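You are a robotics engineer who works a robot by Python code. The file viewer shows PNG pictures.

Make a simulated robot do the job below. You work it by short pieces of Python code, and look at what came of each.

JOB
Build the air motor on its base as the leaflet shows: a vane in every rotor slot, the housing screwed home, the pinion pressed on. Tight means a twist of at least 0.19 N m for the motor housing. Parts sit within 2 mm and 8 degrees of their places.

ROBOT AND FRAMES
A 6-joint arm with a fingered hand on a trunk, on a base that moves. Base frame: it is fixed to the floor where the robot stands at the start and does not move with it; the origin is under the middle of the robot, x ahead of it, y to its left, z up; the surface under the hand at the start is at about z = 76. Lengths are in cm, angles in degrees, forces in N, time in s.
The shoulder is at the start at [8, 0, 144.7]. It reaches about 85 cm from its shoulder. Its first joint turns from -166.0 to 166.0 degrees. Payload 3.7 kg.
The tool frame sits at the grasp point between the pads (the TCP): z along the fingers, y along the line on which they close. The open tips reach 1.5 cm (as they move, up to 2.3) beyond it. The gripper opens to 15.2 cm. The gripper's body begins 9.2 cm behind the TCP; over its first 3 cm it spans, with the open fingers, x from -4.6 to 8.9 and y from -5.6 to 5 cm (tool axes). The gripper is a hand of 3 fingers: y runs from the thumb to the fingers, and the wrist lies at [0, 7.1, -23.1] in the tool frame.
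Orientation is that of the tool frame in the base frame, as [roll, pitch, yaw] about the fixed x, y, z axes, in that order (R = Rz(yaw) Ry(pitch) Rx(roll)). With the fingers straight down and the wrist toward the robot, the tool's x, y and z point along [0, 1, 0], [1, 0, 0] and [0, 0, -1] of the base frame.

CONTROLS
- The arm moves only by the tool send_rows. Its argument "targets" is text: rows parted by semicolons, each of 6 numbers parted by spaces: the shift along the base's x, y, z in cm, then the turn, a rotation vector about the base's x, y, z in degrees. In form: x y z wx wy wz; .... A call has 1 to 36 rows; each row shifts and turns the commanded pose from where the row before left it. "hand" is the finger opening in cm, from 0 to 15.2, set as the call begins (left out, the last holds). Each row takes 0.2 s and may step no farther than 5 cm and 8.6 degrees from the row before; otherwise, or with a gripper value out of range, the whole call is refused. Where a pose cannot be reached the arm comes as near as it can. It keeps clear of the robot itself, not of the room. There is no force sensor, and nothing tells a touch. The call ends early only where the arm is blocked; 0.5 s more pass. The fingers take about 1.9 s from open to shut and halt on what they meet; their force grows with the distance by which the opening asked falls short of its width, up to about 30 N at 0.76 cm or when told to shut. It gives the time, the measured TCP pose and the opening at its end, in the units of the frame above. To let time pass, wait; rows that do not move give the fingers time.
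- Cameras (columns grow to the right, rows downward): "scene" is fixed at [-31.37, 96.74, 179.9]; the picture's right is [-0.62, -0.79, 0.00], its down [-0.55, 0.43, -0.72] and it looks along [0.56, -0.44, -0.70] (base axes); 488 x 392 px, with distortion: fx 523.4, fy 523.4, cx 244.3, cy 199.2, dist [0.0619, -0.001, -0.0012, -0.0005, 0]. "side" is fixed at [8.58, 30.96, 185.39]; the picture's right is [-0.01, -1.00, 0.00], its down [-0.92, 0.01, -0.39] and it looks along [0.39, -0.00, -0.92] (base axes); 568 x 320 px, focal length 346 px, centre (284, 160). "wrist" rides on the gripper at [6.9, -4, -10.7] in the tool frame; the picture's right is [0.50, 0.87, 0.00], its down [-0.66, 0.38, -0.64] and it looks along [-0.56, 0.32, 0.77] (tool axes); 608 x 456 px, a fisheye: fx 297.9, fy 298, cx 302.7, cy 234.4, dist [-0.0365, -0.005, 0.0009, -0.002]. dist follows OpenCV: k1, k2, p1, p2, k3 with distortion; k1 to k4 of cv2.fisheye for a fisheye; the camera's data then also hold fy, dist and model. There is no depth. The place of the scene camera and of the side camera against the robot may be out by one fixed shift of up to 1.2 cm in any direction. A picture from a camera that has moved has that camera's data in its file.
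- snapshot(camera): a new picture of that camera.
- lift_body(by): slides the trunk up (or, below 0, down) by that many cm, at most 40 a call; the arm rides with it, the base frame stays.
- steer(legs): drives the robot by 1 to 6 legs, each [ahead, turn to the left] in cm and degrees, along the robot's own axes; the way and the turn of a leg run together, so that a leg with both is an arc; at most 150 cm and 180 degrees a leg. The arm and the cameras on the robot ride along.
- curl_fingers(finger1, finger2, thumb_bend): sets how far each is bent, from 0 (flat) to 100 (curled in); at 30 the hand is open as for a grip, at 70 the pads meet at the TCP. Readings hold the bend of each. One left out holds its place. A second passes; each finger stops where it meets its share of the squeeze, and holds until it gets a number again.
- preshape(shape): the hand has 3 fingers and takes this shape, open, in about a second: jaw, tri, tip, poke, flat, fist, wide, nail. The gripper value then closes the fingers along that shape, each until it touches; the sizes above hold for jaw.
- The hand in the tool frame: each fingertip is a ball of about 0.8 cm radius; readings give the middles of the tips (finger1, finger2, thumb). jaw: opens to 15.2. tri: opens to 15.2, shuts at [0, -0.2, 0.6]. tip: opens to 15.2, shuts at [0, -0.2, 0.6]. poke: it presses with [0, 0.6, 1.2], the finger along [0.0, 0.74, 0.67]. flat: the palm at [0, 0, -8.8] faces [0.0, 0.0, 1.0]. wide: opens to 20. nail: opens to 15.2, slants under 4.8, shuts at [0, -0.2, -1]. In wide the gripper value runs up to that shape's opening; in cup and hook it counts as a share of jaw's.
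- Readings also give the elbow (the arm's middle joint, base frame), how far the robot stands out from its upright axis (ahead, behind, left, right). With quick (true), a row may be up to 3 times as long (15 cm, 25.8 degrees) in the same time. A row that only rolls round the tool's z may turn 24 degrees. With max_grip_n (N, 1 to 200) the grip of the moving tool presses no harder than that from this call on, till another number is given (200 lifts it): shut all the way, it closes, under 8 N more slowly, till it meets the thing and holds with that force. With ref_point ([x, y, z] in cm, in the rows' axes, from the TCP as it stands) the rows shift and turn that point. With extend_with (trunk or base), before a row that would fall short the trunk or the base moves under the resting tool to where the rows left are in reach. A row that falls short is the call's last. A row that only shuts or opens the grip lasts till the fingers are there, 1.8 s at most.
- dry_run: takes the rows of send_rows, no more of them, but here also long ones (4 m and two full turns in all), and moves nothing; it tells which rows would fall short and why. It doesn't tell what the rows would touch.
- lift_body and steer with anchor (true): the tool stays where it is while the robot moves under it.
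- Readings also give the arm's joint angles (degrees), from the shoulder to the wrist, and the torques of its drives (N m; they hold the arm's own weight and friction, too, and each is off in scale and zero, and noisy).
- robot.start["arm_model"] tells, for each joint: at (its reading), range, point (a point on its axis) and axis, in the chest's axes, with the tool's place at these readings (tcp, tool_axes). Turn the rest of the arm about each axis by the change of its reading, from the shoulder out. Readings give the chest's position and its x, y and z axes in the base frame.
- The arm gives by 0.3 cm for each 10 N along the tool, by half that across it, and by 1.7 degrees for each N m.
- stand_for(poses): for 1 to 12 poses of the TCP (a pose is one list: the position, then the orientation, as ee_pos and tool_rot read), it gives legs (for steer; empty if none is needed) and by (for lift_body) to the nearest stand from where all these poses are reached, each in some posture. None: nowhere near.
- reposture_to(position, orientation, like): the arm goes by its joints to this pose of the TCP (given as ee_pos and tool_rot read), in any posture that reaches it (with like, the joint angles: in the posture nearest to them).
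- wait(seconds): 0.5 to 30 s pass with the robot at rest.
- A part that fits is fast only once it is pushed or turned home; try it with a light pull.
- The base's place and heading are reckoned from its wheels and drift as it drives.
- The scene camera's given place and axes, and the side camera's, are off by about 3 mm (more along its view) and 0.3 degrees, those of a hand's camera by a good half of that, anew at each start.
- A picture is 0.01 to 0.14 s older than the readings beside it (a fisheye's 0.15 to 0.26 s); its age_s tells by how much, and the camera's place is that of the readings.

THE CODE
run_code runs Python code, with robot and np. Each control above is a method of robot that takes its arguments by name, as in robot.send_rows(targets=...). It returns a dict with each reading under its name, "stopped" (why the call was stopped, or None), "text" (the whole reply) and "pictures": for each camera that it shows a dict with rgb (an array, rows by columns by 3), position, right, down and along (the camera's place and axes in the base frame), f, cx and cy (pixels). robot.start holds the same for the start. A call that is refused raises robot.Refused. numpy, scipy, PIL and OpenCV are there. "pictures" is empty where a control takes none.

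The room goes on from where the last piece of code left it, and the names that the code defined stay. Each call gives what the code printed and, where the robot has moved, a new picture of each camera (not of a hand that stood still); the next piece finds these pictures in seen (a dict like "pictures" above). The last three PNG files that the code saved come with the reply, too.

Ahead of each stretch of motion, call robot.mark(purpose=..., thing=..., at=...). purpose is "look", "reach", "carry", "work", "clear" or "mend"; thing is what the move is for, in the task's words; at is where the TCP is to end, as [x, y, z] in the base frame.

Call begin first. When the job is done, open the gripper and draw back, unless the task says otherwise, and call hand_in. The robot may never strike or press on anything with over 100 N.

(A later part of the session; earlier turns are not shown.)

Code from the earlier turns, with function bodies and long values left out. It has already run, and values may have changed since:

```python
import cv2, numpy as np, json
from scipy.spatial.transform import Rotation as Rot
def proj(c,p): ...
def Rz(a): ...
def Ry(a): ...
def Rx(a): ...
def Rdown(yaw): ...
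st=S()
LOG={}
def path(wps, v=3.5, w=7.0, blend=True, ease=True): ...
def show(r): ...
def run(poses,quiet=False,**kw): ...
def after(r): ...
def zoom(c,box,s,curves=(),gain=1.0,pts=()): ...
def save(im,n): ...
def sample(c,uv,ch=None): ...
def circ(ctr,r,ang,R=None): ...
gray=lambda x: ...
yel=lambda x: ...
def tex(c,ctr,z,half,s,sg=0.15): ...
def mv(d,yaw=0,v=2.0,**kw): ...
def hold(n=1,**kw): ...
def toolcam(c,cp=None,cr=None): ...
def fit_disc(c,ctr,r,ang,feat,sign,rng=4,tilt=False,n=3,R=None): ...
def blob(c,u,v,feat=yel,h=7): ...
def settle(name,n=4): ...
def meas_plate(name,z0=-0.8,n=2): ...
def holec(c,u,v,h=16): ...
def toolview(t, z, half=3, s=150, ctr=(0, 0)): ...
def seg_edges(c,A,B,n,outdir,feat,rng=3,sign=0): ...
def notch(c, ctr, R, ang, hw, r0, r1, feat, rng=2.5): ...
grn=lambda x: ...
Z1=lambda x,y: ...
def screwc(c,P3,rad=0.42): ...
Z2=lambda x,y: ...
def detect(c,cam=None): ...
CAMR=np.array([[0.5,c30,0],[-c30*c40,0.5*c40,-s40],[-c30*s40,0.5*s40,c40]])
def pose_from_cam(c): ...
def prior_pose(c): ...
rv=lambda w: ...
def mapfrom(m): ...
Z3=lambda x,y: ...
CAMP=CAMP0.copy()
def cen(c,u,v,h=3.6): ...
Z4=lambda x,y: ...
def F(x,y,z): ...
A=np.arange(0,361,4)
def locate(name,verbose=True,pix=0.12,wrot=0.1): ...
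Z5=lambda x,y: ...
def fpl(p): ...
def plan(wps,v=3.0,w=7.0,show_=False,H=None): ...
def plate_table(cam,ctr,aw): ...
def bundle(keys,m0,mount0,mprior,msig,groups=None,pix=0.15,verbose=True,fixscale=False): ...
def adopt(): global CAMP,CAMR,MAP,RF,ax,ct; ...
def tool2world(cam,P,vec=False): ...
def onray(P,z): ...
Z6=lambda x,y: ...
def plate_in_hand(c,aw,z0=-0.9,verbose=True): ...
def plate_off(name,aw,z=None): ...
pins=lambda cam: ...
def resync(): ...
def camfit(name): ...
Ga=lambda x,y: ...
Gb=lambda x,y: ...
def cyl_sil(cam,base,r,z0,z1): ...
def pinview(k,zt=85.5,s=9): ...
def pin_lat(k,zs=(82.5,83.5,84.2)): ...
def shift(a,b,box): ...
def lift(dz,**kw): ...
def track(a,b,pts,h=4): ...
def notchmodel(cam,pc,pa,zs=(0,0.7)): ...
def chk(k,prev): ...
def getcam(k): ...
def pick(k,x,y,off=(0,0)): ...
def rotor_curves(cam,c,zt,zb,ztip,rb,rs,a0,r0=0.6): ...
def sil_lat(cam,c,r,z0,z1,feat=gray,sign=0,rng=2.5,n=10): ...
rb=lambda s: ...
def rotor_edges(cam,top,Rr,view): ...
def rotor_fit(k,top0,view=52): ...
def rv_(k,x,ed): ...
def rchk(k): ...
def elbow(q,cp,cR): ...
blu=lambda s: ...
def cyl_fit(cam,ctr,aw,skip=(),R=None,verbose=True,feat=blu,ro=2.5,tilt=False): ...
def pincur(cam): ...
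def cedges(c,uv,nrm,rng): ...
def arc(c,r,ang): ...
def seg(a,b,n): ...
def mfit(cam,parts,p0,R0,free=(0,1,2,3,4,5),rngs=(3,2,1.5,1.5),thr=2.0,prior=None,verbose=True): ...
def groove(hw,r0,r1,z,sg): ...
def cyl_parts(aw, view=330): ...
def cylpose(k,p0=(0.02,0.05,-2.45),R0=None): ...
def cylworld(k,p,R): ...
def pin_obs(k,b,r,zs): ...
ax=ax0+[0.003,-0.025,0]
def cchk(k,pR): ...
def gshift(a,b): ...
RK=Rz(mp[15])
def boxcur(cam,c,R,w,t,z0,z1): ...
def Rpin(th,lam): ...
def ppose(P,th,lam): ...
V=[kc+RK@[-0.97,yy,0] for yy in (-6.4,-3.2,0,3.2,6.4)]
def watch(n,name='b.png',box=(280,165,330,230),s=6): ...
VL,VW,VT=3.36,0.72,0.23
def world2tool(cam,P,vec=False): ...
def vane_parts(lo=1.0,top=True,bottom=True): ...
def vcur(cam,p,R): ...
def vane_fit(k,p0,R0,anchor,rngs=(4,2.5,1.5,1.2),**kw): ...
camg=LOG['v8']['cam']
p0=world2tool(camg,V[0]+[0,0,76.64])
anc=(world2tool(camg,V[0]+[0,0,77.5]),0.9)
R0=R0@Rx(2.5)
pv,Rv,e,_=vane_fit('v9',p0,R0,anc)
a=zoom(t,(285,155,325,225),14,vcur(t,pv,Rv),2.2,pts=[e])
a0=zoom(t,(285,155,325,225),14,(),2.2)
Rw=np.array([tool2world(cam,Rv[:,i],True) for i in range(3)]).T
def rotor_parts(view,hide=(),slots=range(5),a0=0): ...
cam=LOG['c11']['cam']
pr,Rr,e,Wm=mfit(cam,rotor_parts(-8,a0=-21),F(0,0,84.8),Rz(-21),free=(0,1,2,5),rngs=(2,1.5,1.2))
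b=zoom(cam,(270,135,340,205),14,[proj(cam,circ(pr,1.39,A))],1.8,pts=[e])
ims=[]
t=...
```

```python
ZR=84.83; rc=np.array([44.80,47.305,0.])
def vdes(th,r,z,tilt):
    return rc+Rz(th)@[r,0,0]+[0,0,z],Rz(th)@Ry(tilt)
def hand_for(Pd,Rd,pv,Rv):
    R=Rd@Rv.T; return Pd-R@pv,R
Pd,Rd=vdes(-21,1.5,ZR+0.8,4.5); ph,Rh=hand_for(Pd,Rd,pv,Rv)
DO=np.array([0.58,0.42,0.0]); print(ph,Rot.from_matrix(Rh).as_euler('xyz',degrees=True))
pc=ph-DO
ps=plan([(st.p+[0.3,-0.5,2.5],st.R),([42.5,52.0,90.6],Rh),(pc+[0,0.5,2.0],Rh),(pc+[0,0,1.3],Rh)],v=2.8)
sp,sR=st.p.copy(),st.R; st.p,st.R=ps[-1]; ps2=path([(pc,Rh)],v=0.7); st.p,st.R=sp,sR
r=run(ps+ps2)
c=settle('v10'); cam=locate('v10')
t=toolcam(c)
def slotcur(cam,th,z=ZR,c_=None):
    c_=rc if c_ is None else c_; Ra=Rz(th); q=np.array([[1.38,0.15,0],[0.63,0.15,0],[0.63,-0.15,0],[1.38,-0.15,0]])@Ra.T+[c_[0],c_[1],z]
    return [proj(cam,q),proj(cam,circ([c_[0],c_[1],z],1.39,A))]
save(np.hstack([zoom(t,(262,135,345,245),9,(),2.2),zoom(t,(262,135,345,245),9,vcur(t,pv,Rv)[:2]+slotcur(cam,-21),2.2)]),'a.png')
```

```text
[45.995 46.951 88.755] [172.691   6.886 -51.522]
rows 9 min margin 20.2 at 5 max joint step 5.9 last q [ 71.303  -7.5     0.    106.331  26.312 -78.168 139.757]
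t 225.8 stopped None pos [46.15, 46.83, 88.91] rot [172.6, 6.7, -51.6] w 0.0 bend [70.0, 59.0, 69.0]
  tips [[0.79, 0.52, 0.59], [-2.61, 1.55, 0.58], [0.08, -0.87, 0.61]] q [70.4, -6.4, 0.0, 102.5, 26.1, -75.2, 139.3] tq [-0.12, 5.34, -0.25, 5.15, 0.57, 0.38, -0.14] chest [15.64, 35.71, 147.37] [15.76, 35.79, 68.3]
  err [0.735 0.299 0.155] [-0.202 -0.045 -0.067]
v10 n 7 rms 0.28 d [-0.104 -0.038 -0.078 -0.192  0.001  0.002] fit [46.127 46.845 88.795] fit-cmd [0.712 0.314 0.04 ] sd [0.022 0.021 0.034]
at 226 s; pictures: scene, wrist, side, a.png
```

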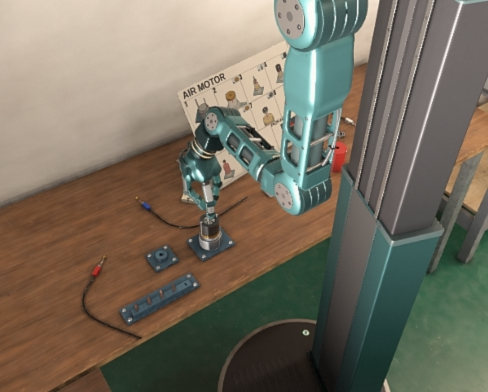

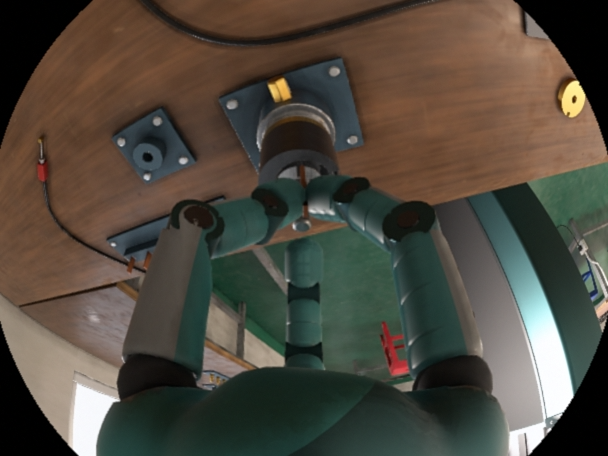

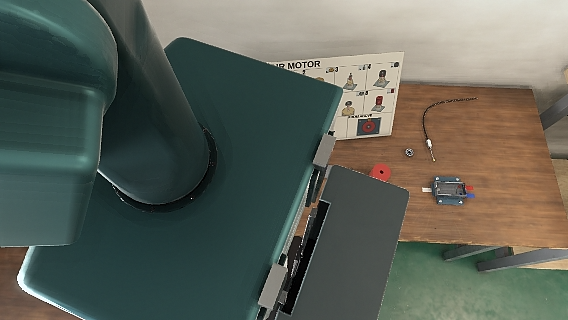

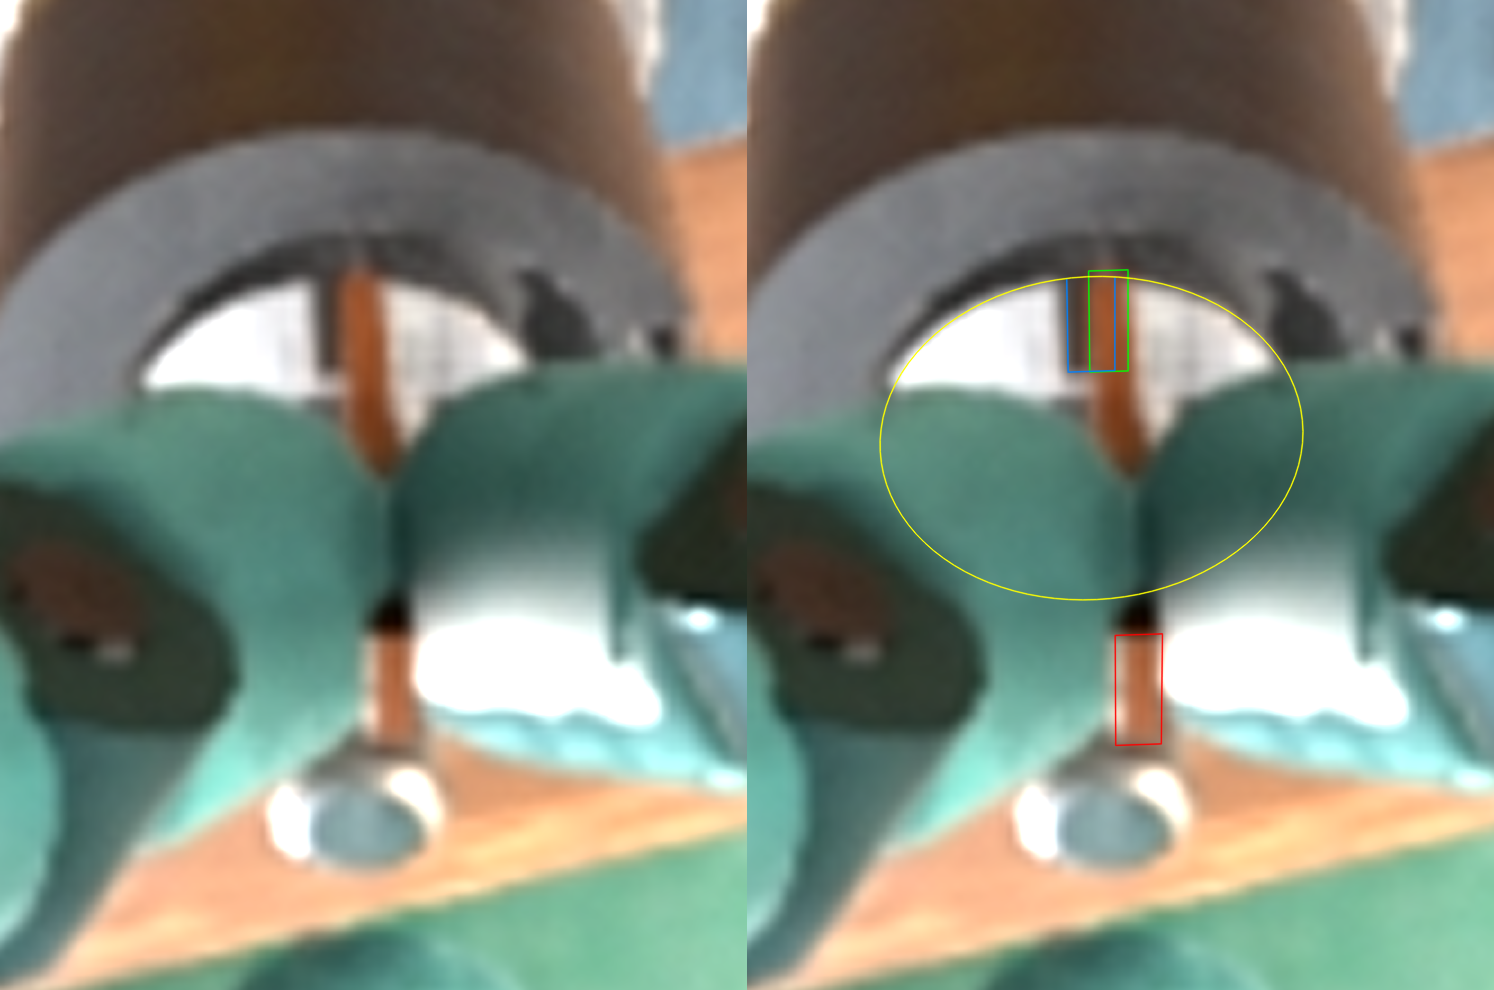

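```python
def slot_frame_profile(cam,th,z,rs=(0.8,1.25),span=0.5):
    t=np.arange(-span,span+1e-6,0.02); rr=np.linspace(rs[0],rs[1],8)
    P=rc+[0,0,z]+(rr[:,None,None]*np.array([1,0,0])+t[None,:,None]*np.array([0,1,0]))@Rz(th).T
    return t,sample(cam,proj(cam,P)).mean(0)
def vane_rel(k,pv,Rv,th):
    cam=LOG[k]['cam']; Rw=np.array([tool2world(cam,Rv[:,i],True) for i in range(3)]).T; b=Rz(-th)@(tool2world(cam,pv)-rc); rot=Rot.from_matrix(Rz(-th)@Rw).as_rotvec(degrees=True)
    pin=Rz(-th)@(tool2world(cam,[0.38,-0.22,0.62])-rc)
    print('vane bottom r,lat,z',b-[0,0,ZR],'rot',rot,'pinch',pin); return b,rot
cam=LOG['v10']['cam']
t_,pf=slot_frame_profile(cam,-21,ZR)
print(np.round(t_,2)); print(np.round(pf[:,2]).astype(int)); print(np.round(pf[:,0]).astype(int))
ang=np.r_[np.arange(-48,-12,3),np.arange(14,56,3)]
pr,Rr,e,Wm=mfit(cam,[arc([0,0,0],1.39,ang)],rc+[0,0,ZR],Rz(-21),free=(0,1),rngs=(2,1.5,1.2)); print(Rz(21)@(pr-rc))
pv2,Rv2,e,_=vane_fit('v10',pv,Rv,anc,rngs=(1.5,1.2))
vane_rel('v10',pv,Rv,-21); vane_rel('v10',pv2,Rv2,-21)
```

```text
[-0.5  -0.48 -0.46 -0.44 -0.42 -0.4  -0.38 -0.36 -0.34 -0.32 -0.3  -0.28 -0.26 -0.24 -0.22 -0.2  -0.18 -0.16 -0.14 -0.12 -0.1  -0.08 -0.06 -0.04 -0.02  0.
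  0.02  0.04  0.06  0.08  0.1   0.12  0.14  0.16  0.18  0.2   0.22  0.24  0.26  0.28  0.3   0.32  0.34  0.36  0.38  0.4   0.42  0.44  0.46  0.48  0.5 ]
[ 93  94  94  93  93  93  93  92  89  84  77  66  54  43  35  28  24  22  21  21  21  22  23  25  26  26  26  25  24  24  25  30  36  46  58  70  82  92 100
 105 108 109 108 108 107 108 109 111 111 111 111]
[ 98  98  99  99  99 100 101 101 101 100  96  90  83  77  73  71  70  71  71  72  71  71  70  68  64  59  53  47  41  37  35  37  42  51  62  74  85  95 102
 106 108 109 108 107 106 107 108 109 110 110 110]
mfit n 26 / 26 med 0.085 p [44.808 47.349 84.83 ] rot [0. 0. 0.] sd [0.006 0.009]
[-0.008  0.044 84.83 ]
mfit n 38 / 40 med 0.146 p [ 0.638 -0.444  3.018] rot [ 0.601 -0.369 -2.392] sd [0.025 0.025 0.051 0.659 0.622 3.094]
vane bottom r,lat,z [ 1.671 -0.069  0.841] rot [-0.334  4.335  0.015] pinch [ 1.735  0.01  88.112]
vane bottom r,lat,z [ 1.672 -0.059  0.861] rot [0.669 4.474 2.295] pinch [ 1.735  0.01  88.112]
at 226 s; pictures: none, as the robot has not moved
```

```python
TH=-21.0
def vmove(dr,dl,dz,**kw):
    d=Rz(TH)@[dr,dl,0]+[0,0,dz]; n=max(1,int(np.ceil(np.linalg.norm(d)/0.35)))
    return run([(st.p+d*(i+1)/n,st.R) for i in range(n)],**kw)
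def vchk(k,pv,Rv,fit=True):
    c=settle(k); cam=locate(k); t=toolcam(c)
    ang=np.r_[np.arange(-46,-12,3),np.arange(14,50,3)]
    pr,Rr,e,Wm=mfit(cam,[arc([0,0,0],1.39,ang)],rc+[0,0,ZR],Rz(TH),free=(0,1),rngs=(2,1.5,1.2),verbose=False); o=Rz(-TH)@(pr-rc); print('rotor centre',o[:2])
    b,rot=vane_rel(k,pv,Rv,TH)
    if fit:
        pv2,Rv2,e,_=vane_fit(k,pv,Rv,anc,rngs=(2,1.5,1.2)); vane_rel(k,pv2,Rv2,TH)
    save(np.hstack([zoom(t,(275,145,331,235),11,(),1.8),zoom(t,(275,145,331,235),11,vcur(t,pv,Rv)[:2]+slotcur(cam,TH,c_=pr),1.8)]),'a.png')
    return b-np.r_[o[:2],ZR]
r=vmove(-0.45,0.11,-0.6)
print(vchk('v11',pv,Rv))
```

```text
t 227.2 stopped None pos [45.73, 47.13, 88.18] rot [172.6, 6.7, -51.5] w 0.0 bend [70.0, 59.0, 69.0]
  tips [[0.79, 0.52, 0.59], [-2.61, 1.55, 0.58], [0.08, -0.87, 0.61]] q [69.7, -7.0, 0.0, 101.8, 26.0, -73.8, 139.3] tq [0.03, 5.17, -0.27, 5.27, 0.6, 0.39, -0.14] chest [15.64, 35.71, 147.37] [15.76, 35.79, 68.3]
  err [0.696 0.335 0.025] [-0.202 -0.045  0.033]
v11 n 7 rms 0.26 d [-0.125 -0.042 -0.038 -0.172 -0.017  0.032] fit [45.745 47.162 88.159] fit-cmd [0.711 0.367 0.004] sd [0.022 0.021 0.03 ]
rotor centre [-0.009  0.052]
vane bottom r,lat,z [1.201 0.091 0.205] rot [-0.312  4.322  0.028] pinch [ 1.265  0.169 87.476]
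mfit n 40 / 40 med 0.167 p [ 0.659 -0.394  2.979] rot [-0.987 -0.017 -8.317] sd [0.026 0.019 0.051 0.452 0.478 2.644]
vane bottom r,lat,z [1.202 0.049 0.268] rot [-0.098  5.259  8.35 ] pinch [ 1.265  0.169 87.476]
[1.211 0.039 0.205]
at 228 s; pictures: scene, wrist, side, a.png
```

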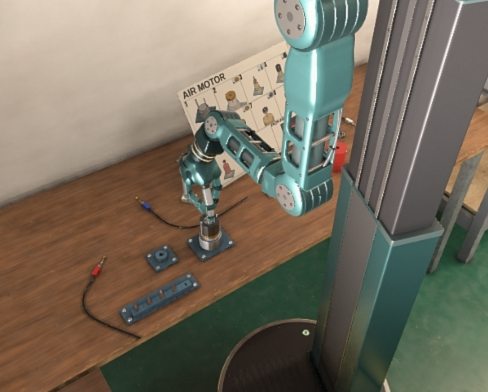

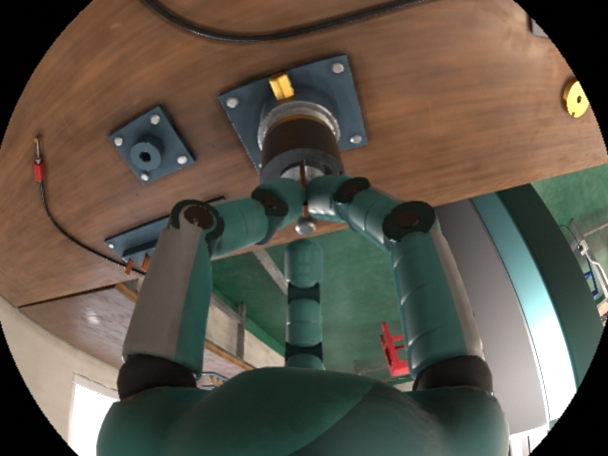

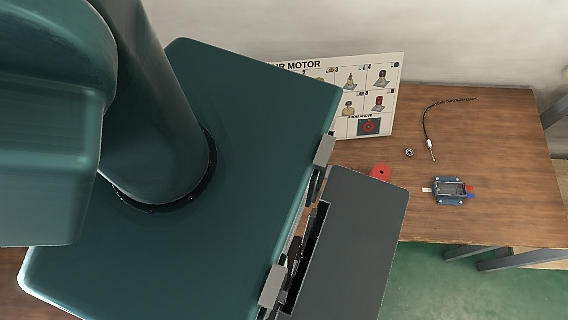

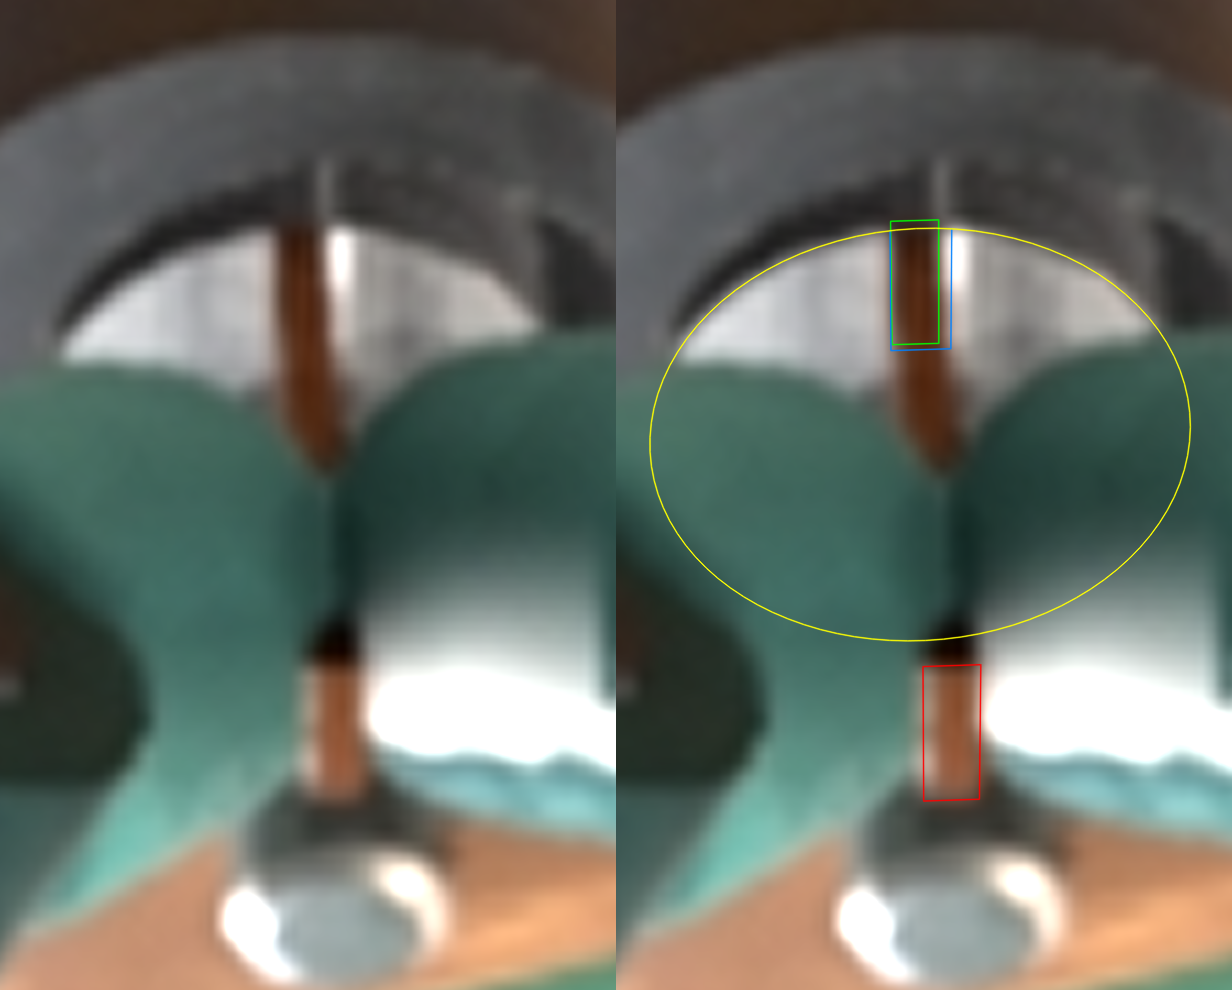

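```python
r=vmove(0.0,-0.025,-0.45)
print(vchk('v12',pv,Rv,fit=False), 'top shift',shift('v11','v12',(299,200,313,220)))
```

```text
t 228.4 stopped None pos [45.72, 47.1, 87.82] rot [172.6, 6.7, -51.6] w 0.0 bend [70.0, 59.0, 69.0]
  tips [[0.79, 0.52, 0.59], [-2.61, 1.55, 0.58], [0.08, -0.87, 0.61]] q [69.8, -7.0, 0.0, 100.9, 26.2, -73.0, 138.9] tq [0.15, 6.02, -0.37, 5.24, 0.6, 0.35, -0.12] chest [15.65, 35.7, 147.37] [15.76, 35.79, 68.3]
  err [0.695 0.329 0.115] [-0.202 -0.045 -0.067]
v12 n 7 rms 0.27 d [-0.064  0.001 -0.052 -0.186  0.074  0.019] fit [45.756 47.167 87.779] fit-cmd [0.731 0.395 0.074] sd [0.021 0.018 0.031]
rotor centre [0.007 0.059]
vane bottom r,lat,z [ 1.206  0.097 -0.174] rot [-0.343  4.395 -0.01 ] pinch [ 1.273  0.177 87.096]
[ 1.199  0.039 -0.174] top shift [ 0.02 -0.12]
at 229 s; pictures: scene, wrist, side, a.png
```

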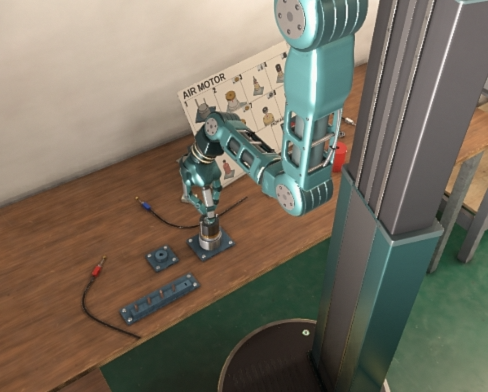

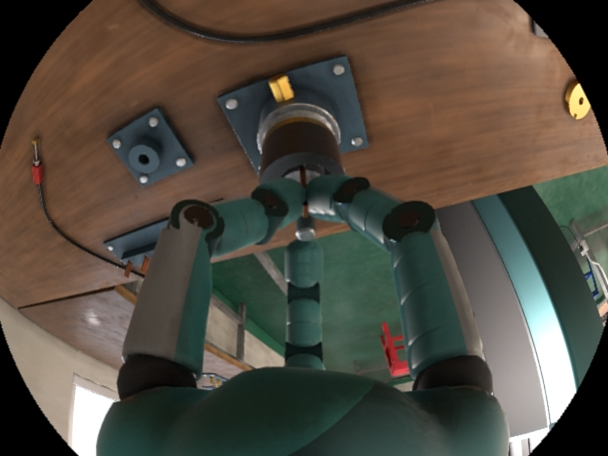

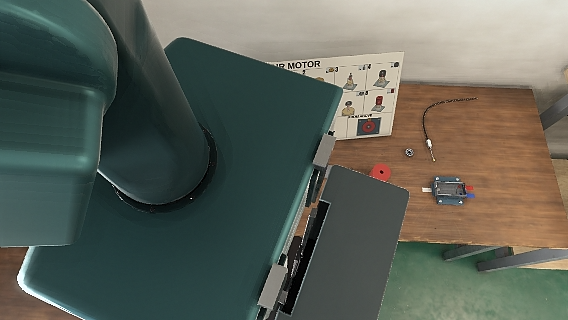

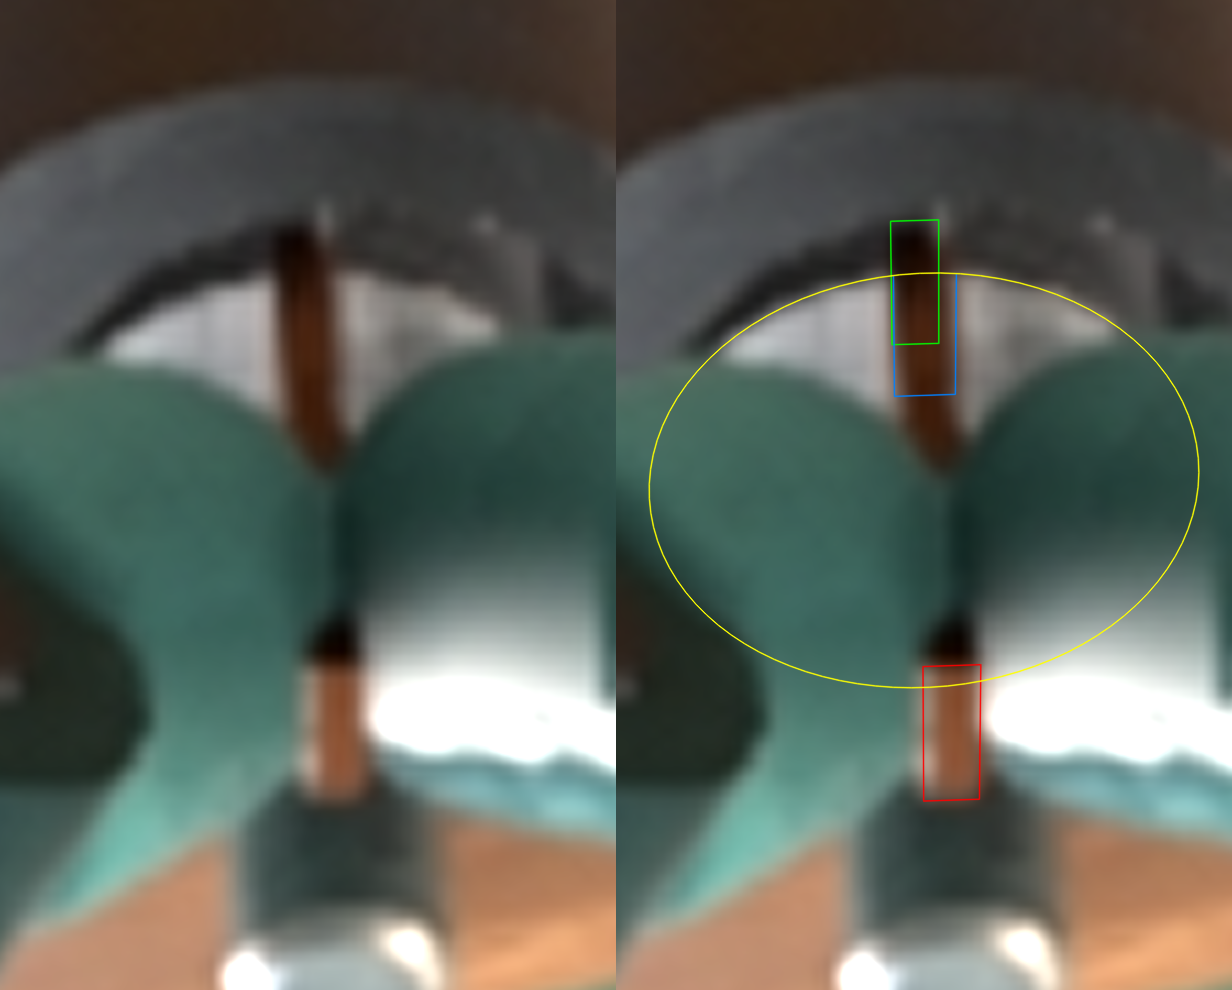

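```python
r=vmove(-0.05,-0.03,-1.25)
print(vchk('v13',pv,Rv,fit=False), 'top shift',shift('v11','v13',(299,200,313,220)))
```

```text
t 230.0 stopped None pos [45.53, 46.93, 86.75] rot [172.6, 6.7, -51.5] w 0.0 bend [70.0, 59.0, 69.0]
  tips [[0.79, 0.52, 0.59], [-2.61, 1.55, 0.58], [-0.01, -0.8, 0.47]] q [70.0, -7.1, 0.0, 98.5, 26.6, -70.8, 137.5] tq [0.78, 4.84, -0.27, 4.85, 0.53, 0.32, -0.16] chest [15.65, 35.71, 147.37] [15.76, 35.79, 68.3]
  err [0.562 0.169 0.295] [-0.202 -0.045  0.033]
v13 n 7 rms 0.21 d [-0.064  0.022 -0.104 -0.335  0.012  0.072] fit [45.575 47.102 86.624] fit-cmd [0.608 0.34  0.169] sd [0.019 0.017 0.028]
rotor centre [0.002 0.068]
vane bottom r,lat,z [ 1.064 -0.034 -1.329] rot [-0.458  4.327  0.033] pinch [ 1.128  0.05  85.941]
[ 1.062 -0.102 -1.329] top shift [ 0.56 -0.12]
at 230 s; pictures: scene, wrist, side, a.png
```

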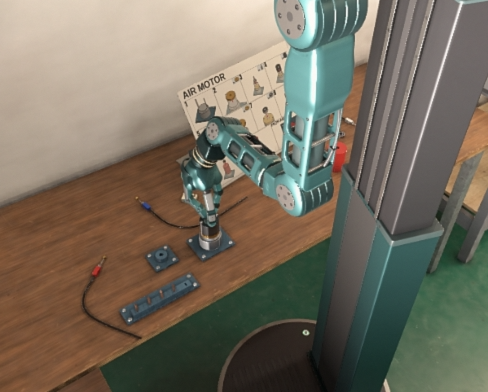

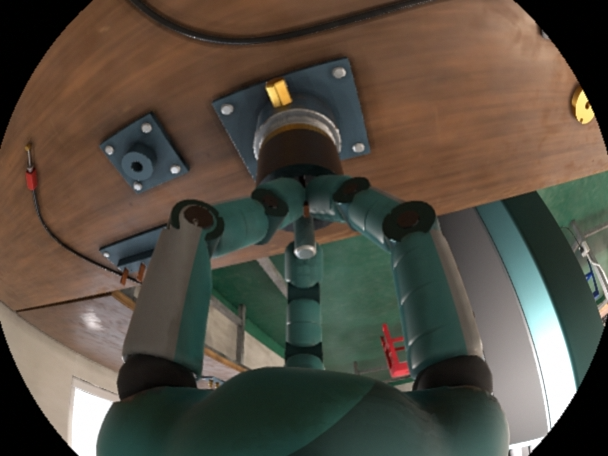

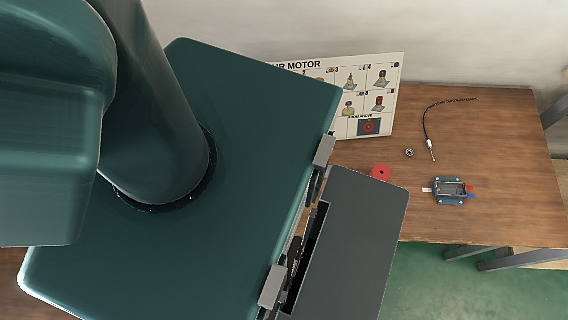

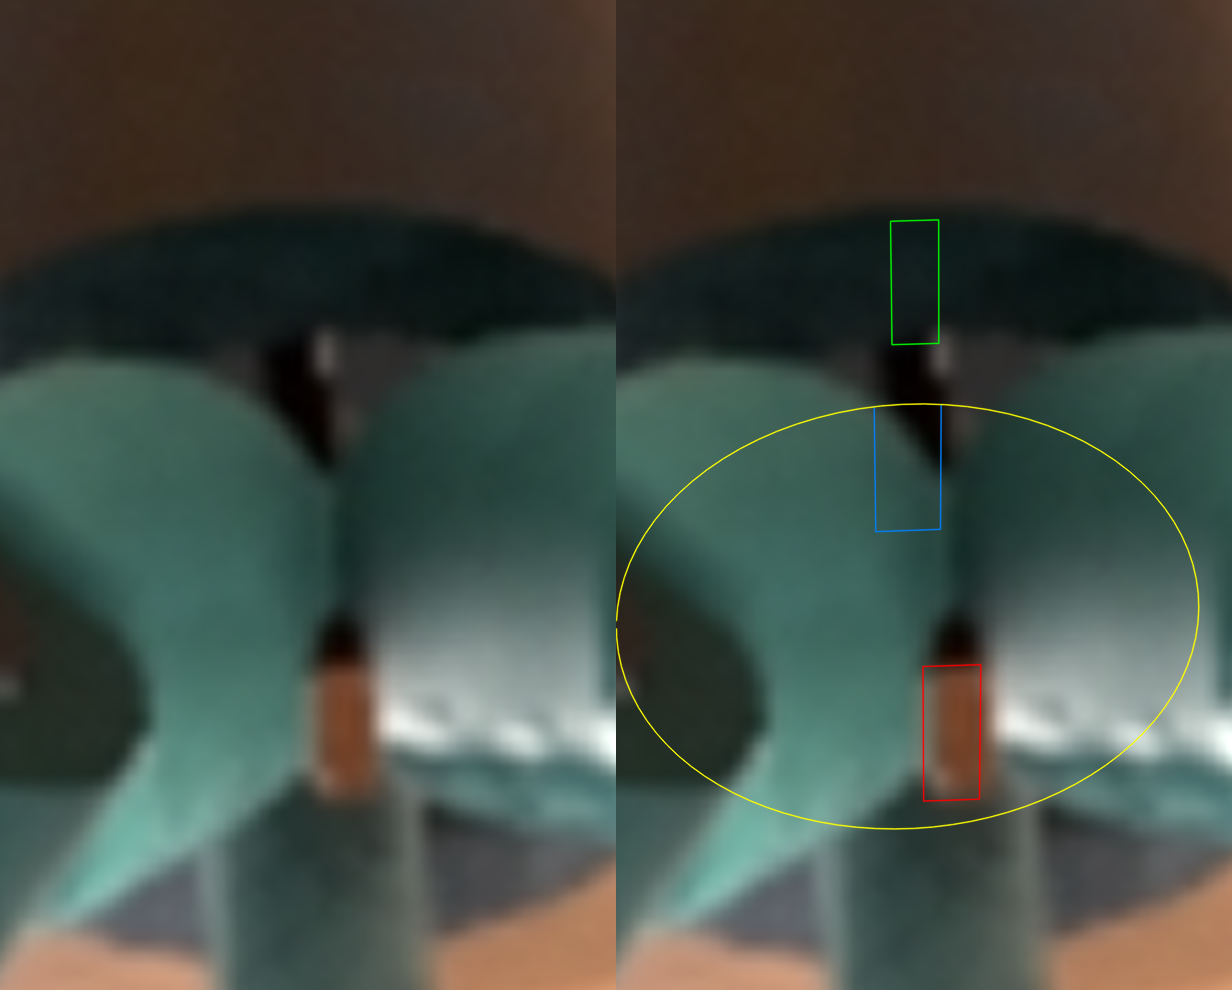

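```python
robot.mark(purpose='clear',thing='first vane',at=list(np.round(st.p+DO,1)))
r=robot.curl_fingers(finger1=66,thumb_bend=66); after(r)
c=settle('v14'); cam=locate('v14')
save(zoom(cam,(265,150,345,270),9,(),2.2),'a.png')
```

```text
t 231.7 stopped None pos [45.55, 46.92, 86.71] rot [172.6, 6.7, -51.5] w 1.18 bend [66.0, 59.0, 66.0]
  tips [[1.35, 0.83, 0.62], [-2.61, 1.55, 0.58], [0.0, -1.4, 0.58]] q [70.0, -7.1, 0.0, 98.3, 26.6, -70.7, 137.4] tq [0.17, 4.5, -0.51, 4.77, 0.46, 0.31, -0.13] chest [15.64, 35.7, 147.37] [15.76, 35.79, 68.3]
v14 n 7 rms 0.21 d [-0.083 -0.001 -0.164 -0.278  0.03   0.001] fit [45.561 47.05  86.575] fit-cmd [0.594 0.288 0.12 ] sd [0.018 0.017 0.024]
at 232 s; pictures: scene, wrist, side, a.png
```

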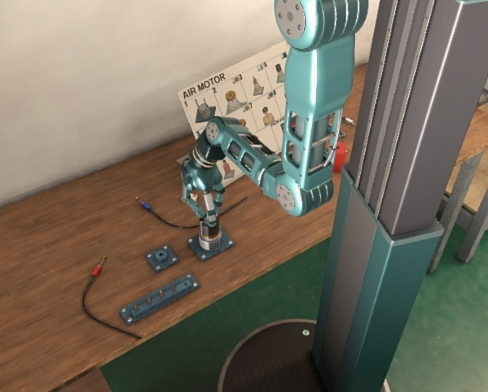

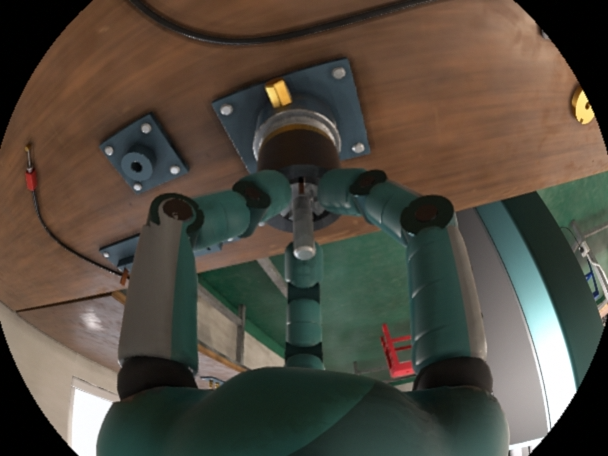

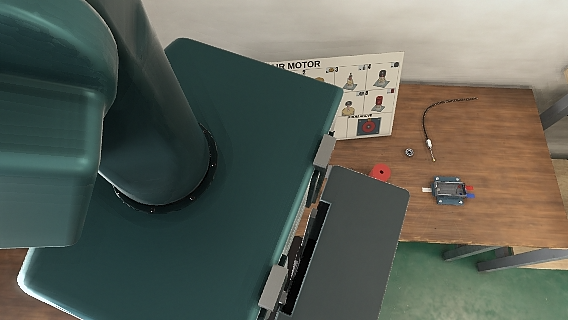

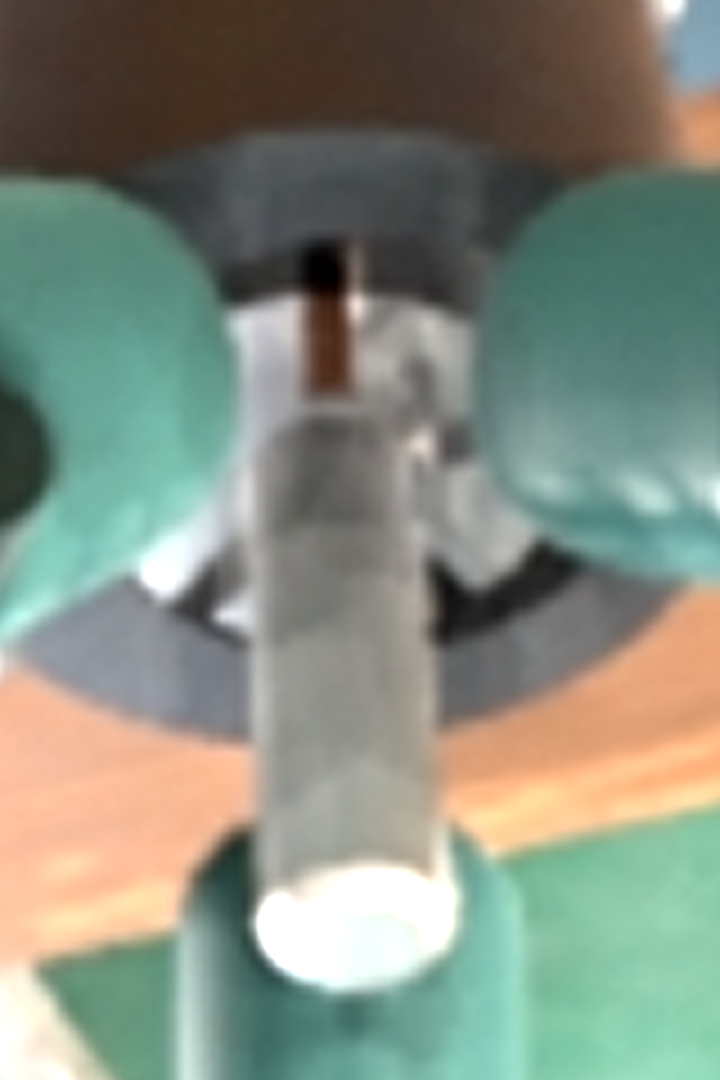

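```python
robot.mark(purpose='reach',thing='rotor shaft',at=[44.8,47.3,87.6])
DO=np.array([0.6,0.36,0.05])
pS=rc+[0,0,87.6]
r=run(path([(pS-DO,Rdown(-51))],v=1.0,w=4))
c=settle('i1'); cam=locate('i1')
def rotor_meas(k,a0,view,name='a.png'):
    cam=LOG[k]['cam']
    pr,Rr,e,Wm=mfit(cam,rotor_parts(view,a0=a0),rc+[0,0,ZR],Rz(a0),free=(0,1,5),rngs=(2.5,1.5,1.2),verbose=False)
    an=np.degrees(np.arctan2(Rr[1,0],Rr[0,0])); print('rotor',pr-rc,'angle',round(an,2))
    u=proj(cam,rc+[0,0,ZR]); box=(int(u[0])-50,int(u[1])-45,int(u[0])+50,int(u[1])+65)
    cur=[proj(cam,circ(pr,1.39,A))]+[slotcur(cam,an+72*i,c_=pr)[0] for i in range(5)]
    save(np.hstack([zoom(cam,box,8,(),2.0),zoom(cam,box,8,cur,2.0)]),name); return pr,an
rotor_meas('i1',-21,-21)
print(tool2world(cam,[0,0,0.6])-rc)
```

```text
t 233.3 stopped None pos [44.75, 47.27, 87.58] rot [179.7, -0.1, -51.1] w 1.26 bend [66.0, 59.0, 66.0]
  tips [[1.35, 0.83, 0.62], [-2.61, 1.55, 0.58], [-0.05, -1.49, 0.61]] q [68.7, -15.0, 0.0, 106.4, 27.3, -61.5, 133.9] tq [-0.18, 3.03, -0.31, 5.35, 0.45, 0.51, -0.17] chest [15.53, 35.8, 147.42] [15.76, 35.79, 68.3]
  err [0.55  0.325 0.03 ] [-0.266  0.17  -0.1  ]
i1 n 8 rms 0.28 d [-0.017 -0.008 -0.039 -0.065  0.014 -0.077] fit [44.872 47.286 87.561] fit-cmd [0.672 0.341 0.011] sd [0.016 0.019 0.024]
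rotor [-0.025 -0.058 84.83 ] angle -20.71
[ 0.07  -0.023 86.961]
at 234 s; pictures: scene, wrist, side, a.png
```

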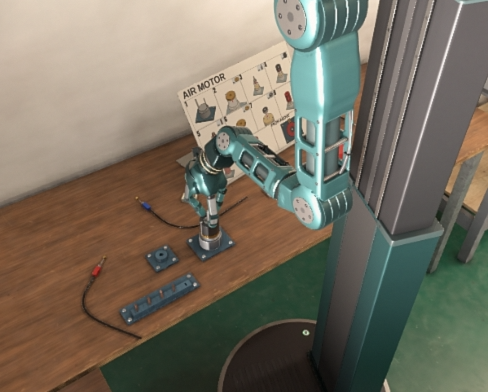

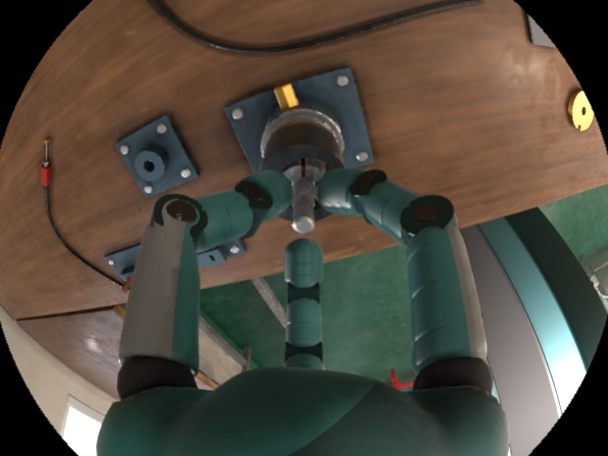

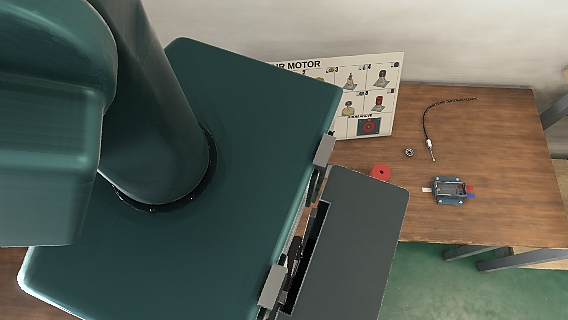

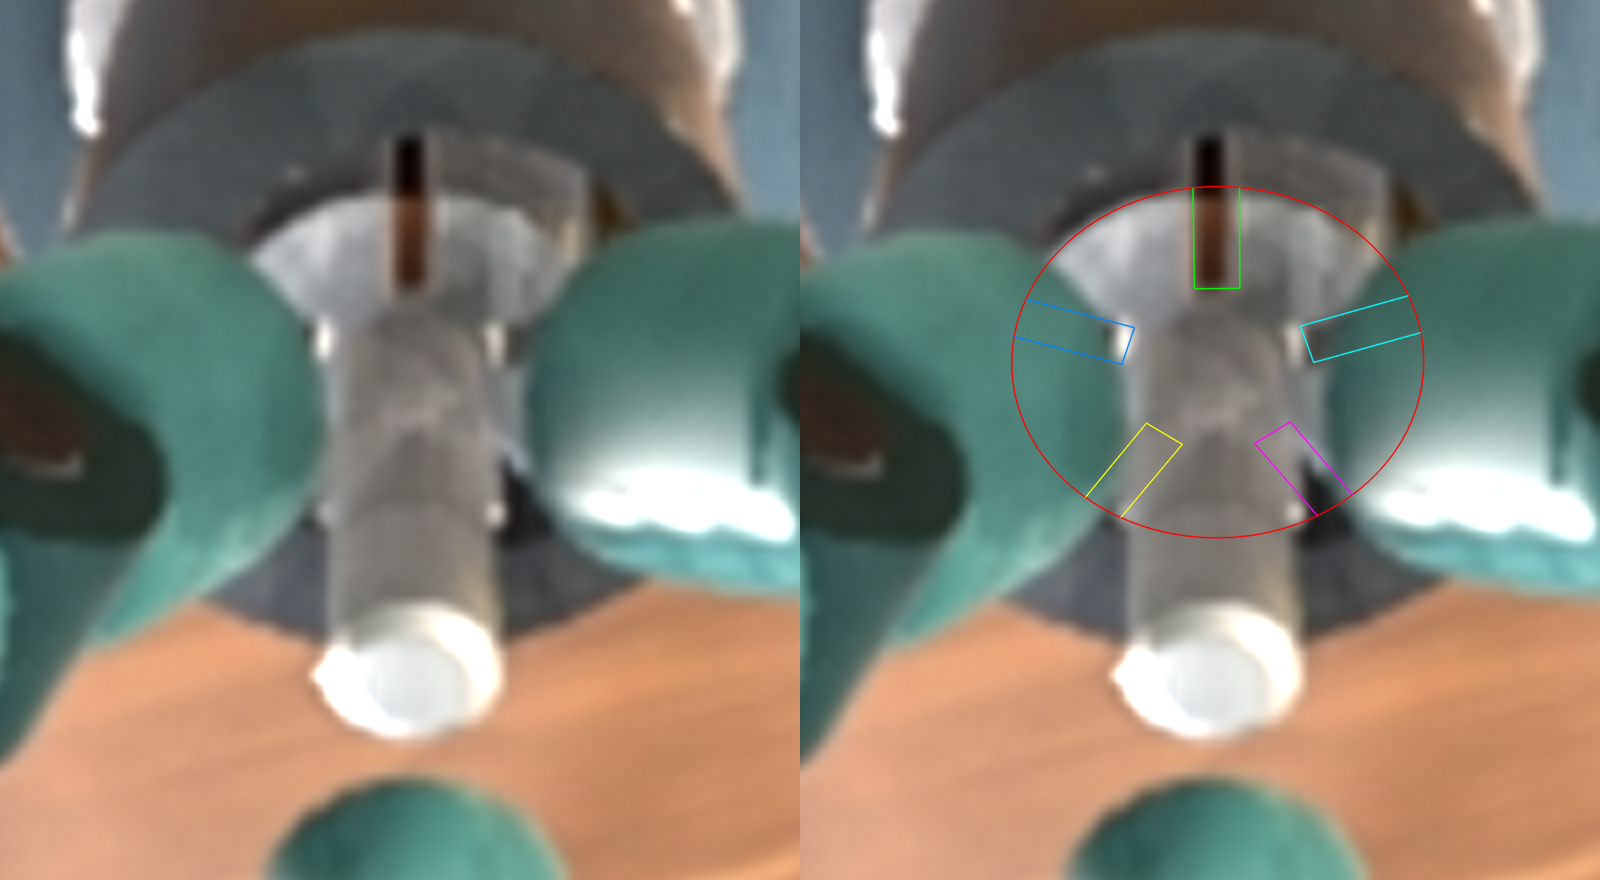

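```python
def index(deg=72,name='i'):
    robot.mark(purpose='work',thing='rotor',at=[44.8,47.3,87.6])
    r=robot.curl_fingers(finger1=69.4,finger2=69.4,thumb_bend=69.4); after(r)
    n=6; R0=st.R.copy(); p0=st.p.copy(); s=np.cumsum([0.5,1,1,1,1,0.5]); s/=s[-1]
    ps=[(p0+np.array([-0.03,0.05,0])*k,Rz(deg*k)@R0) for k in s]
    r=run(ps)
    r=robot.curl_fingers(finger1=66,finger2=59,thumb_bend=66); after(r)
    c=settle(name); cam=locate(name); return cam
cam=index(72,'i2')
rotor_meas('i2',51,51)
print(tool2world(cam,[0,0,0.6])-rc)
```

```text
t 235.1 stopped None pos [44.78, 47.28, 87.57] rot [179.7, -0.1, -51.1] w 0.37 bend [69.0, 68.0, 68.0]
  tips [[0.87, 0.51, 0.75], [-0.97, 0.66, 0.73], [0.0, -1.12, 0.6]] q [68.7, -15.0, 0.0, 106.3, 27.3, -61.6, 133.9] tq [0.28, 2.56, -0.34, 5.35, 0.46, 0.6, -0.15] chest [15.56, 35.8, 147.42] [15.76, 35.79, 68.3]
t 236.7 stopped None pos [44.71, 47.32, 87.55] rot [-180.0, -0.2, 21.3] w 0.5 bend [68.0, 68.0, 67.0]
  tips [[0.98, 0.61, 0.58], [-0.89, 0.51, 0.81], [0.0, -1.21, 0.54]] q [73.0, -1.8, 0.0, 93.8, 37.5, -107.8, 70.6] tq [-0.28, 7.96, -0.28, 4.77, 0.83, -0.16, -0.1] chest [15.61, 35.62, 147.36] [15.76, 35.79, 68.3]
  err [0.54  0.325 0.   ] [ 0.072 -0.187  0.3  ]
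t 237.7 stopped None pos [44.72, 47.32, 87.57] rot [-179.9, -0.2, 20.9] w 1.34 bend [65.0, 59.0, 66.0]
  tips [[1.49, 0.93, 0.61], [-2.49, 1.39, 0.56], [-0.17, -1.62, 0.66]] q [73.1, -1.8, 0.0, 93.8, 37.5, -107.7, 70.9] tq [0.17, 6.51, -0.29, 4.83, 0.75, -0.21, -0.11] chest [15.58, 35.64, 147.36] [15.76, 35.79, 68.3]
i2 n 6 rms 0.16 d [-0.075 -0.125 -0.138  0.059  0.05  -0.118] fit [44.785 47.284 87.492] fit-cmd [ 0.615  0.289 -0.058] sd [0.018 0.019 0.019]
rotor [ 0.07   0.036 84.83 ] angle 48.76
[-0.014 -0.019 86.892]
at 238 s; pictures: scene, wrist, side, a.png
```

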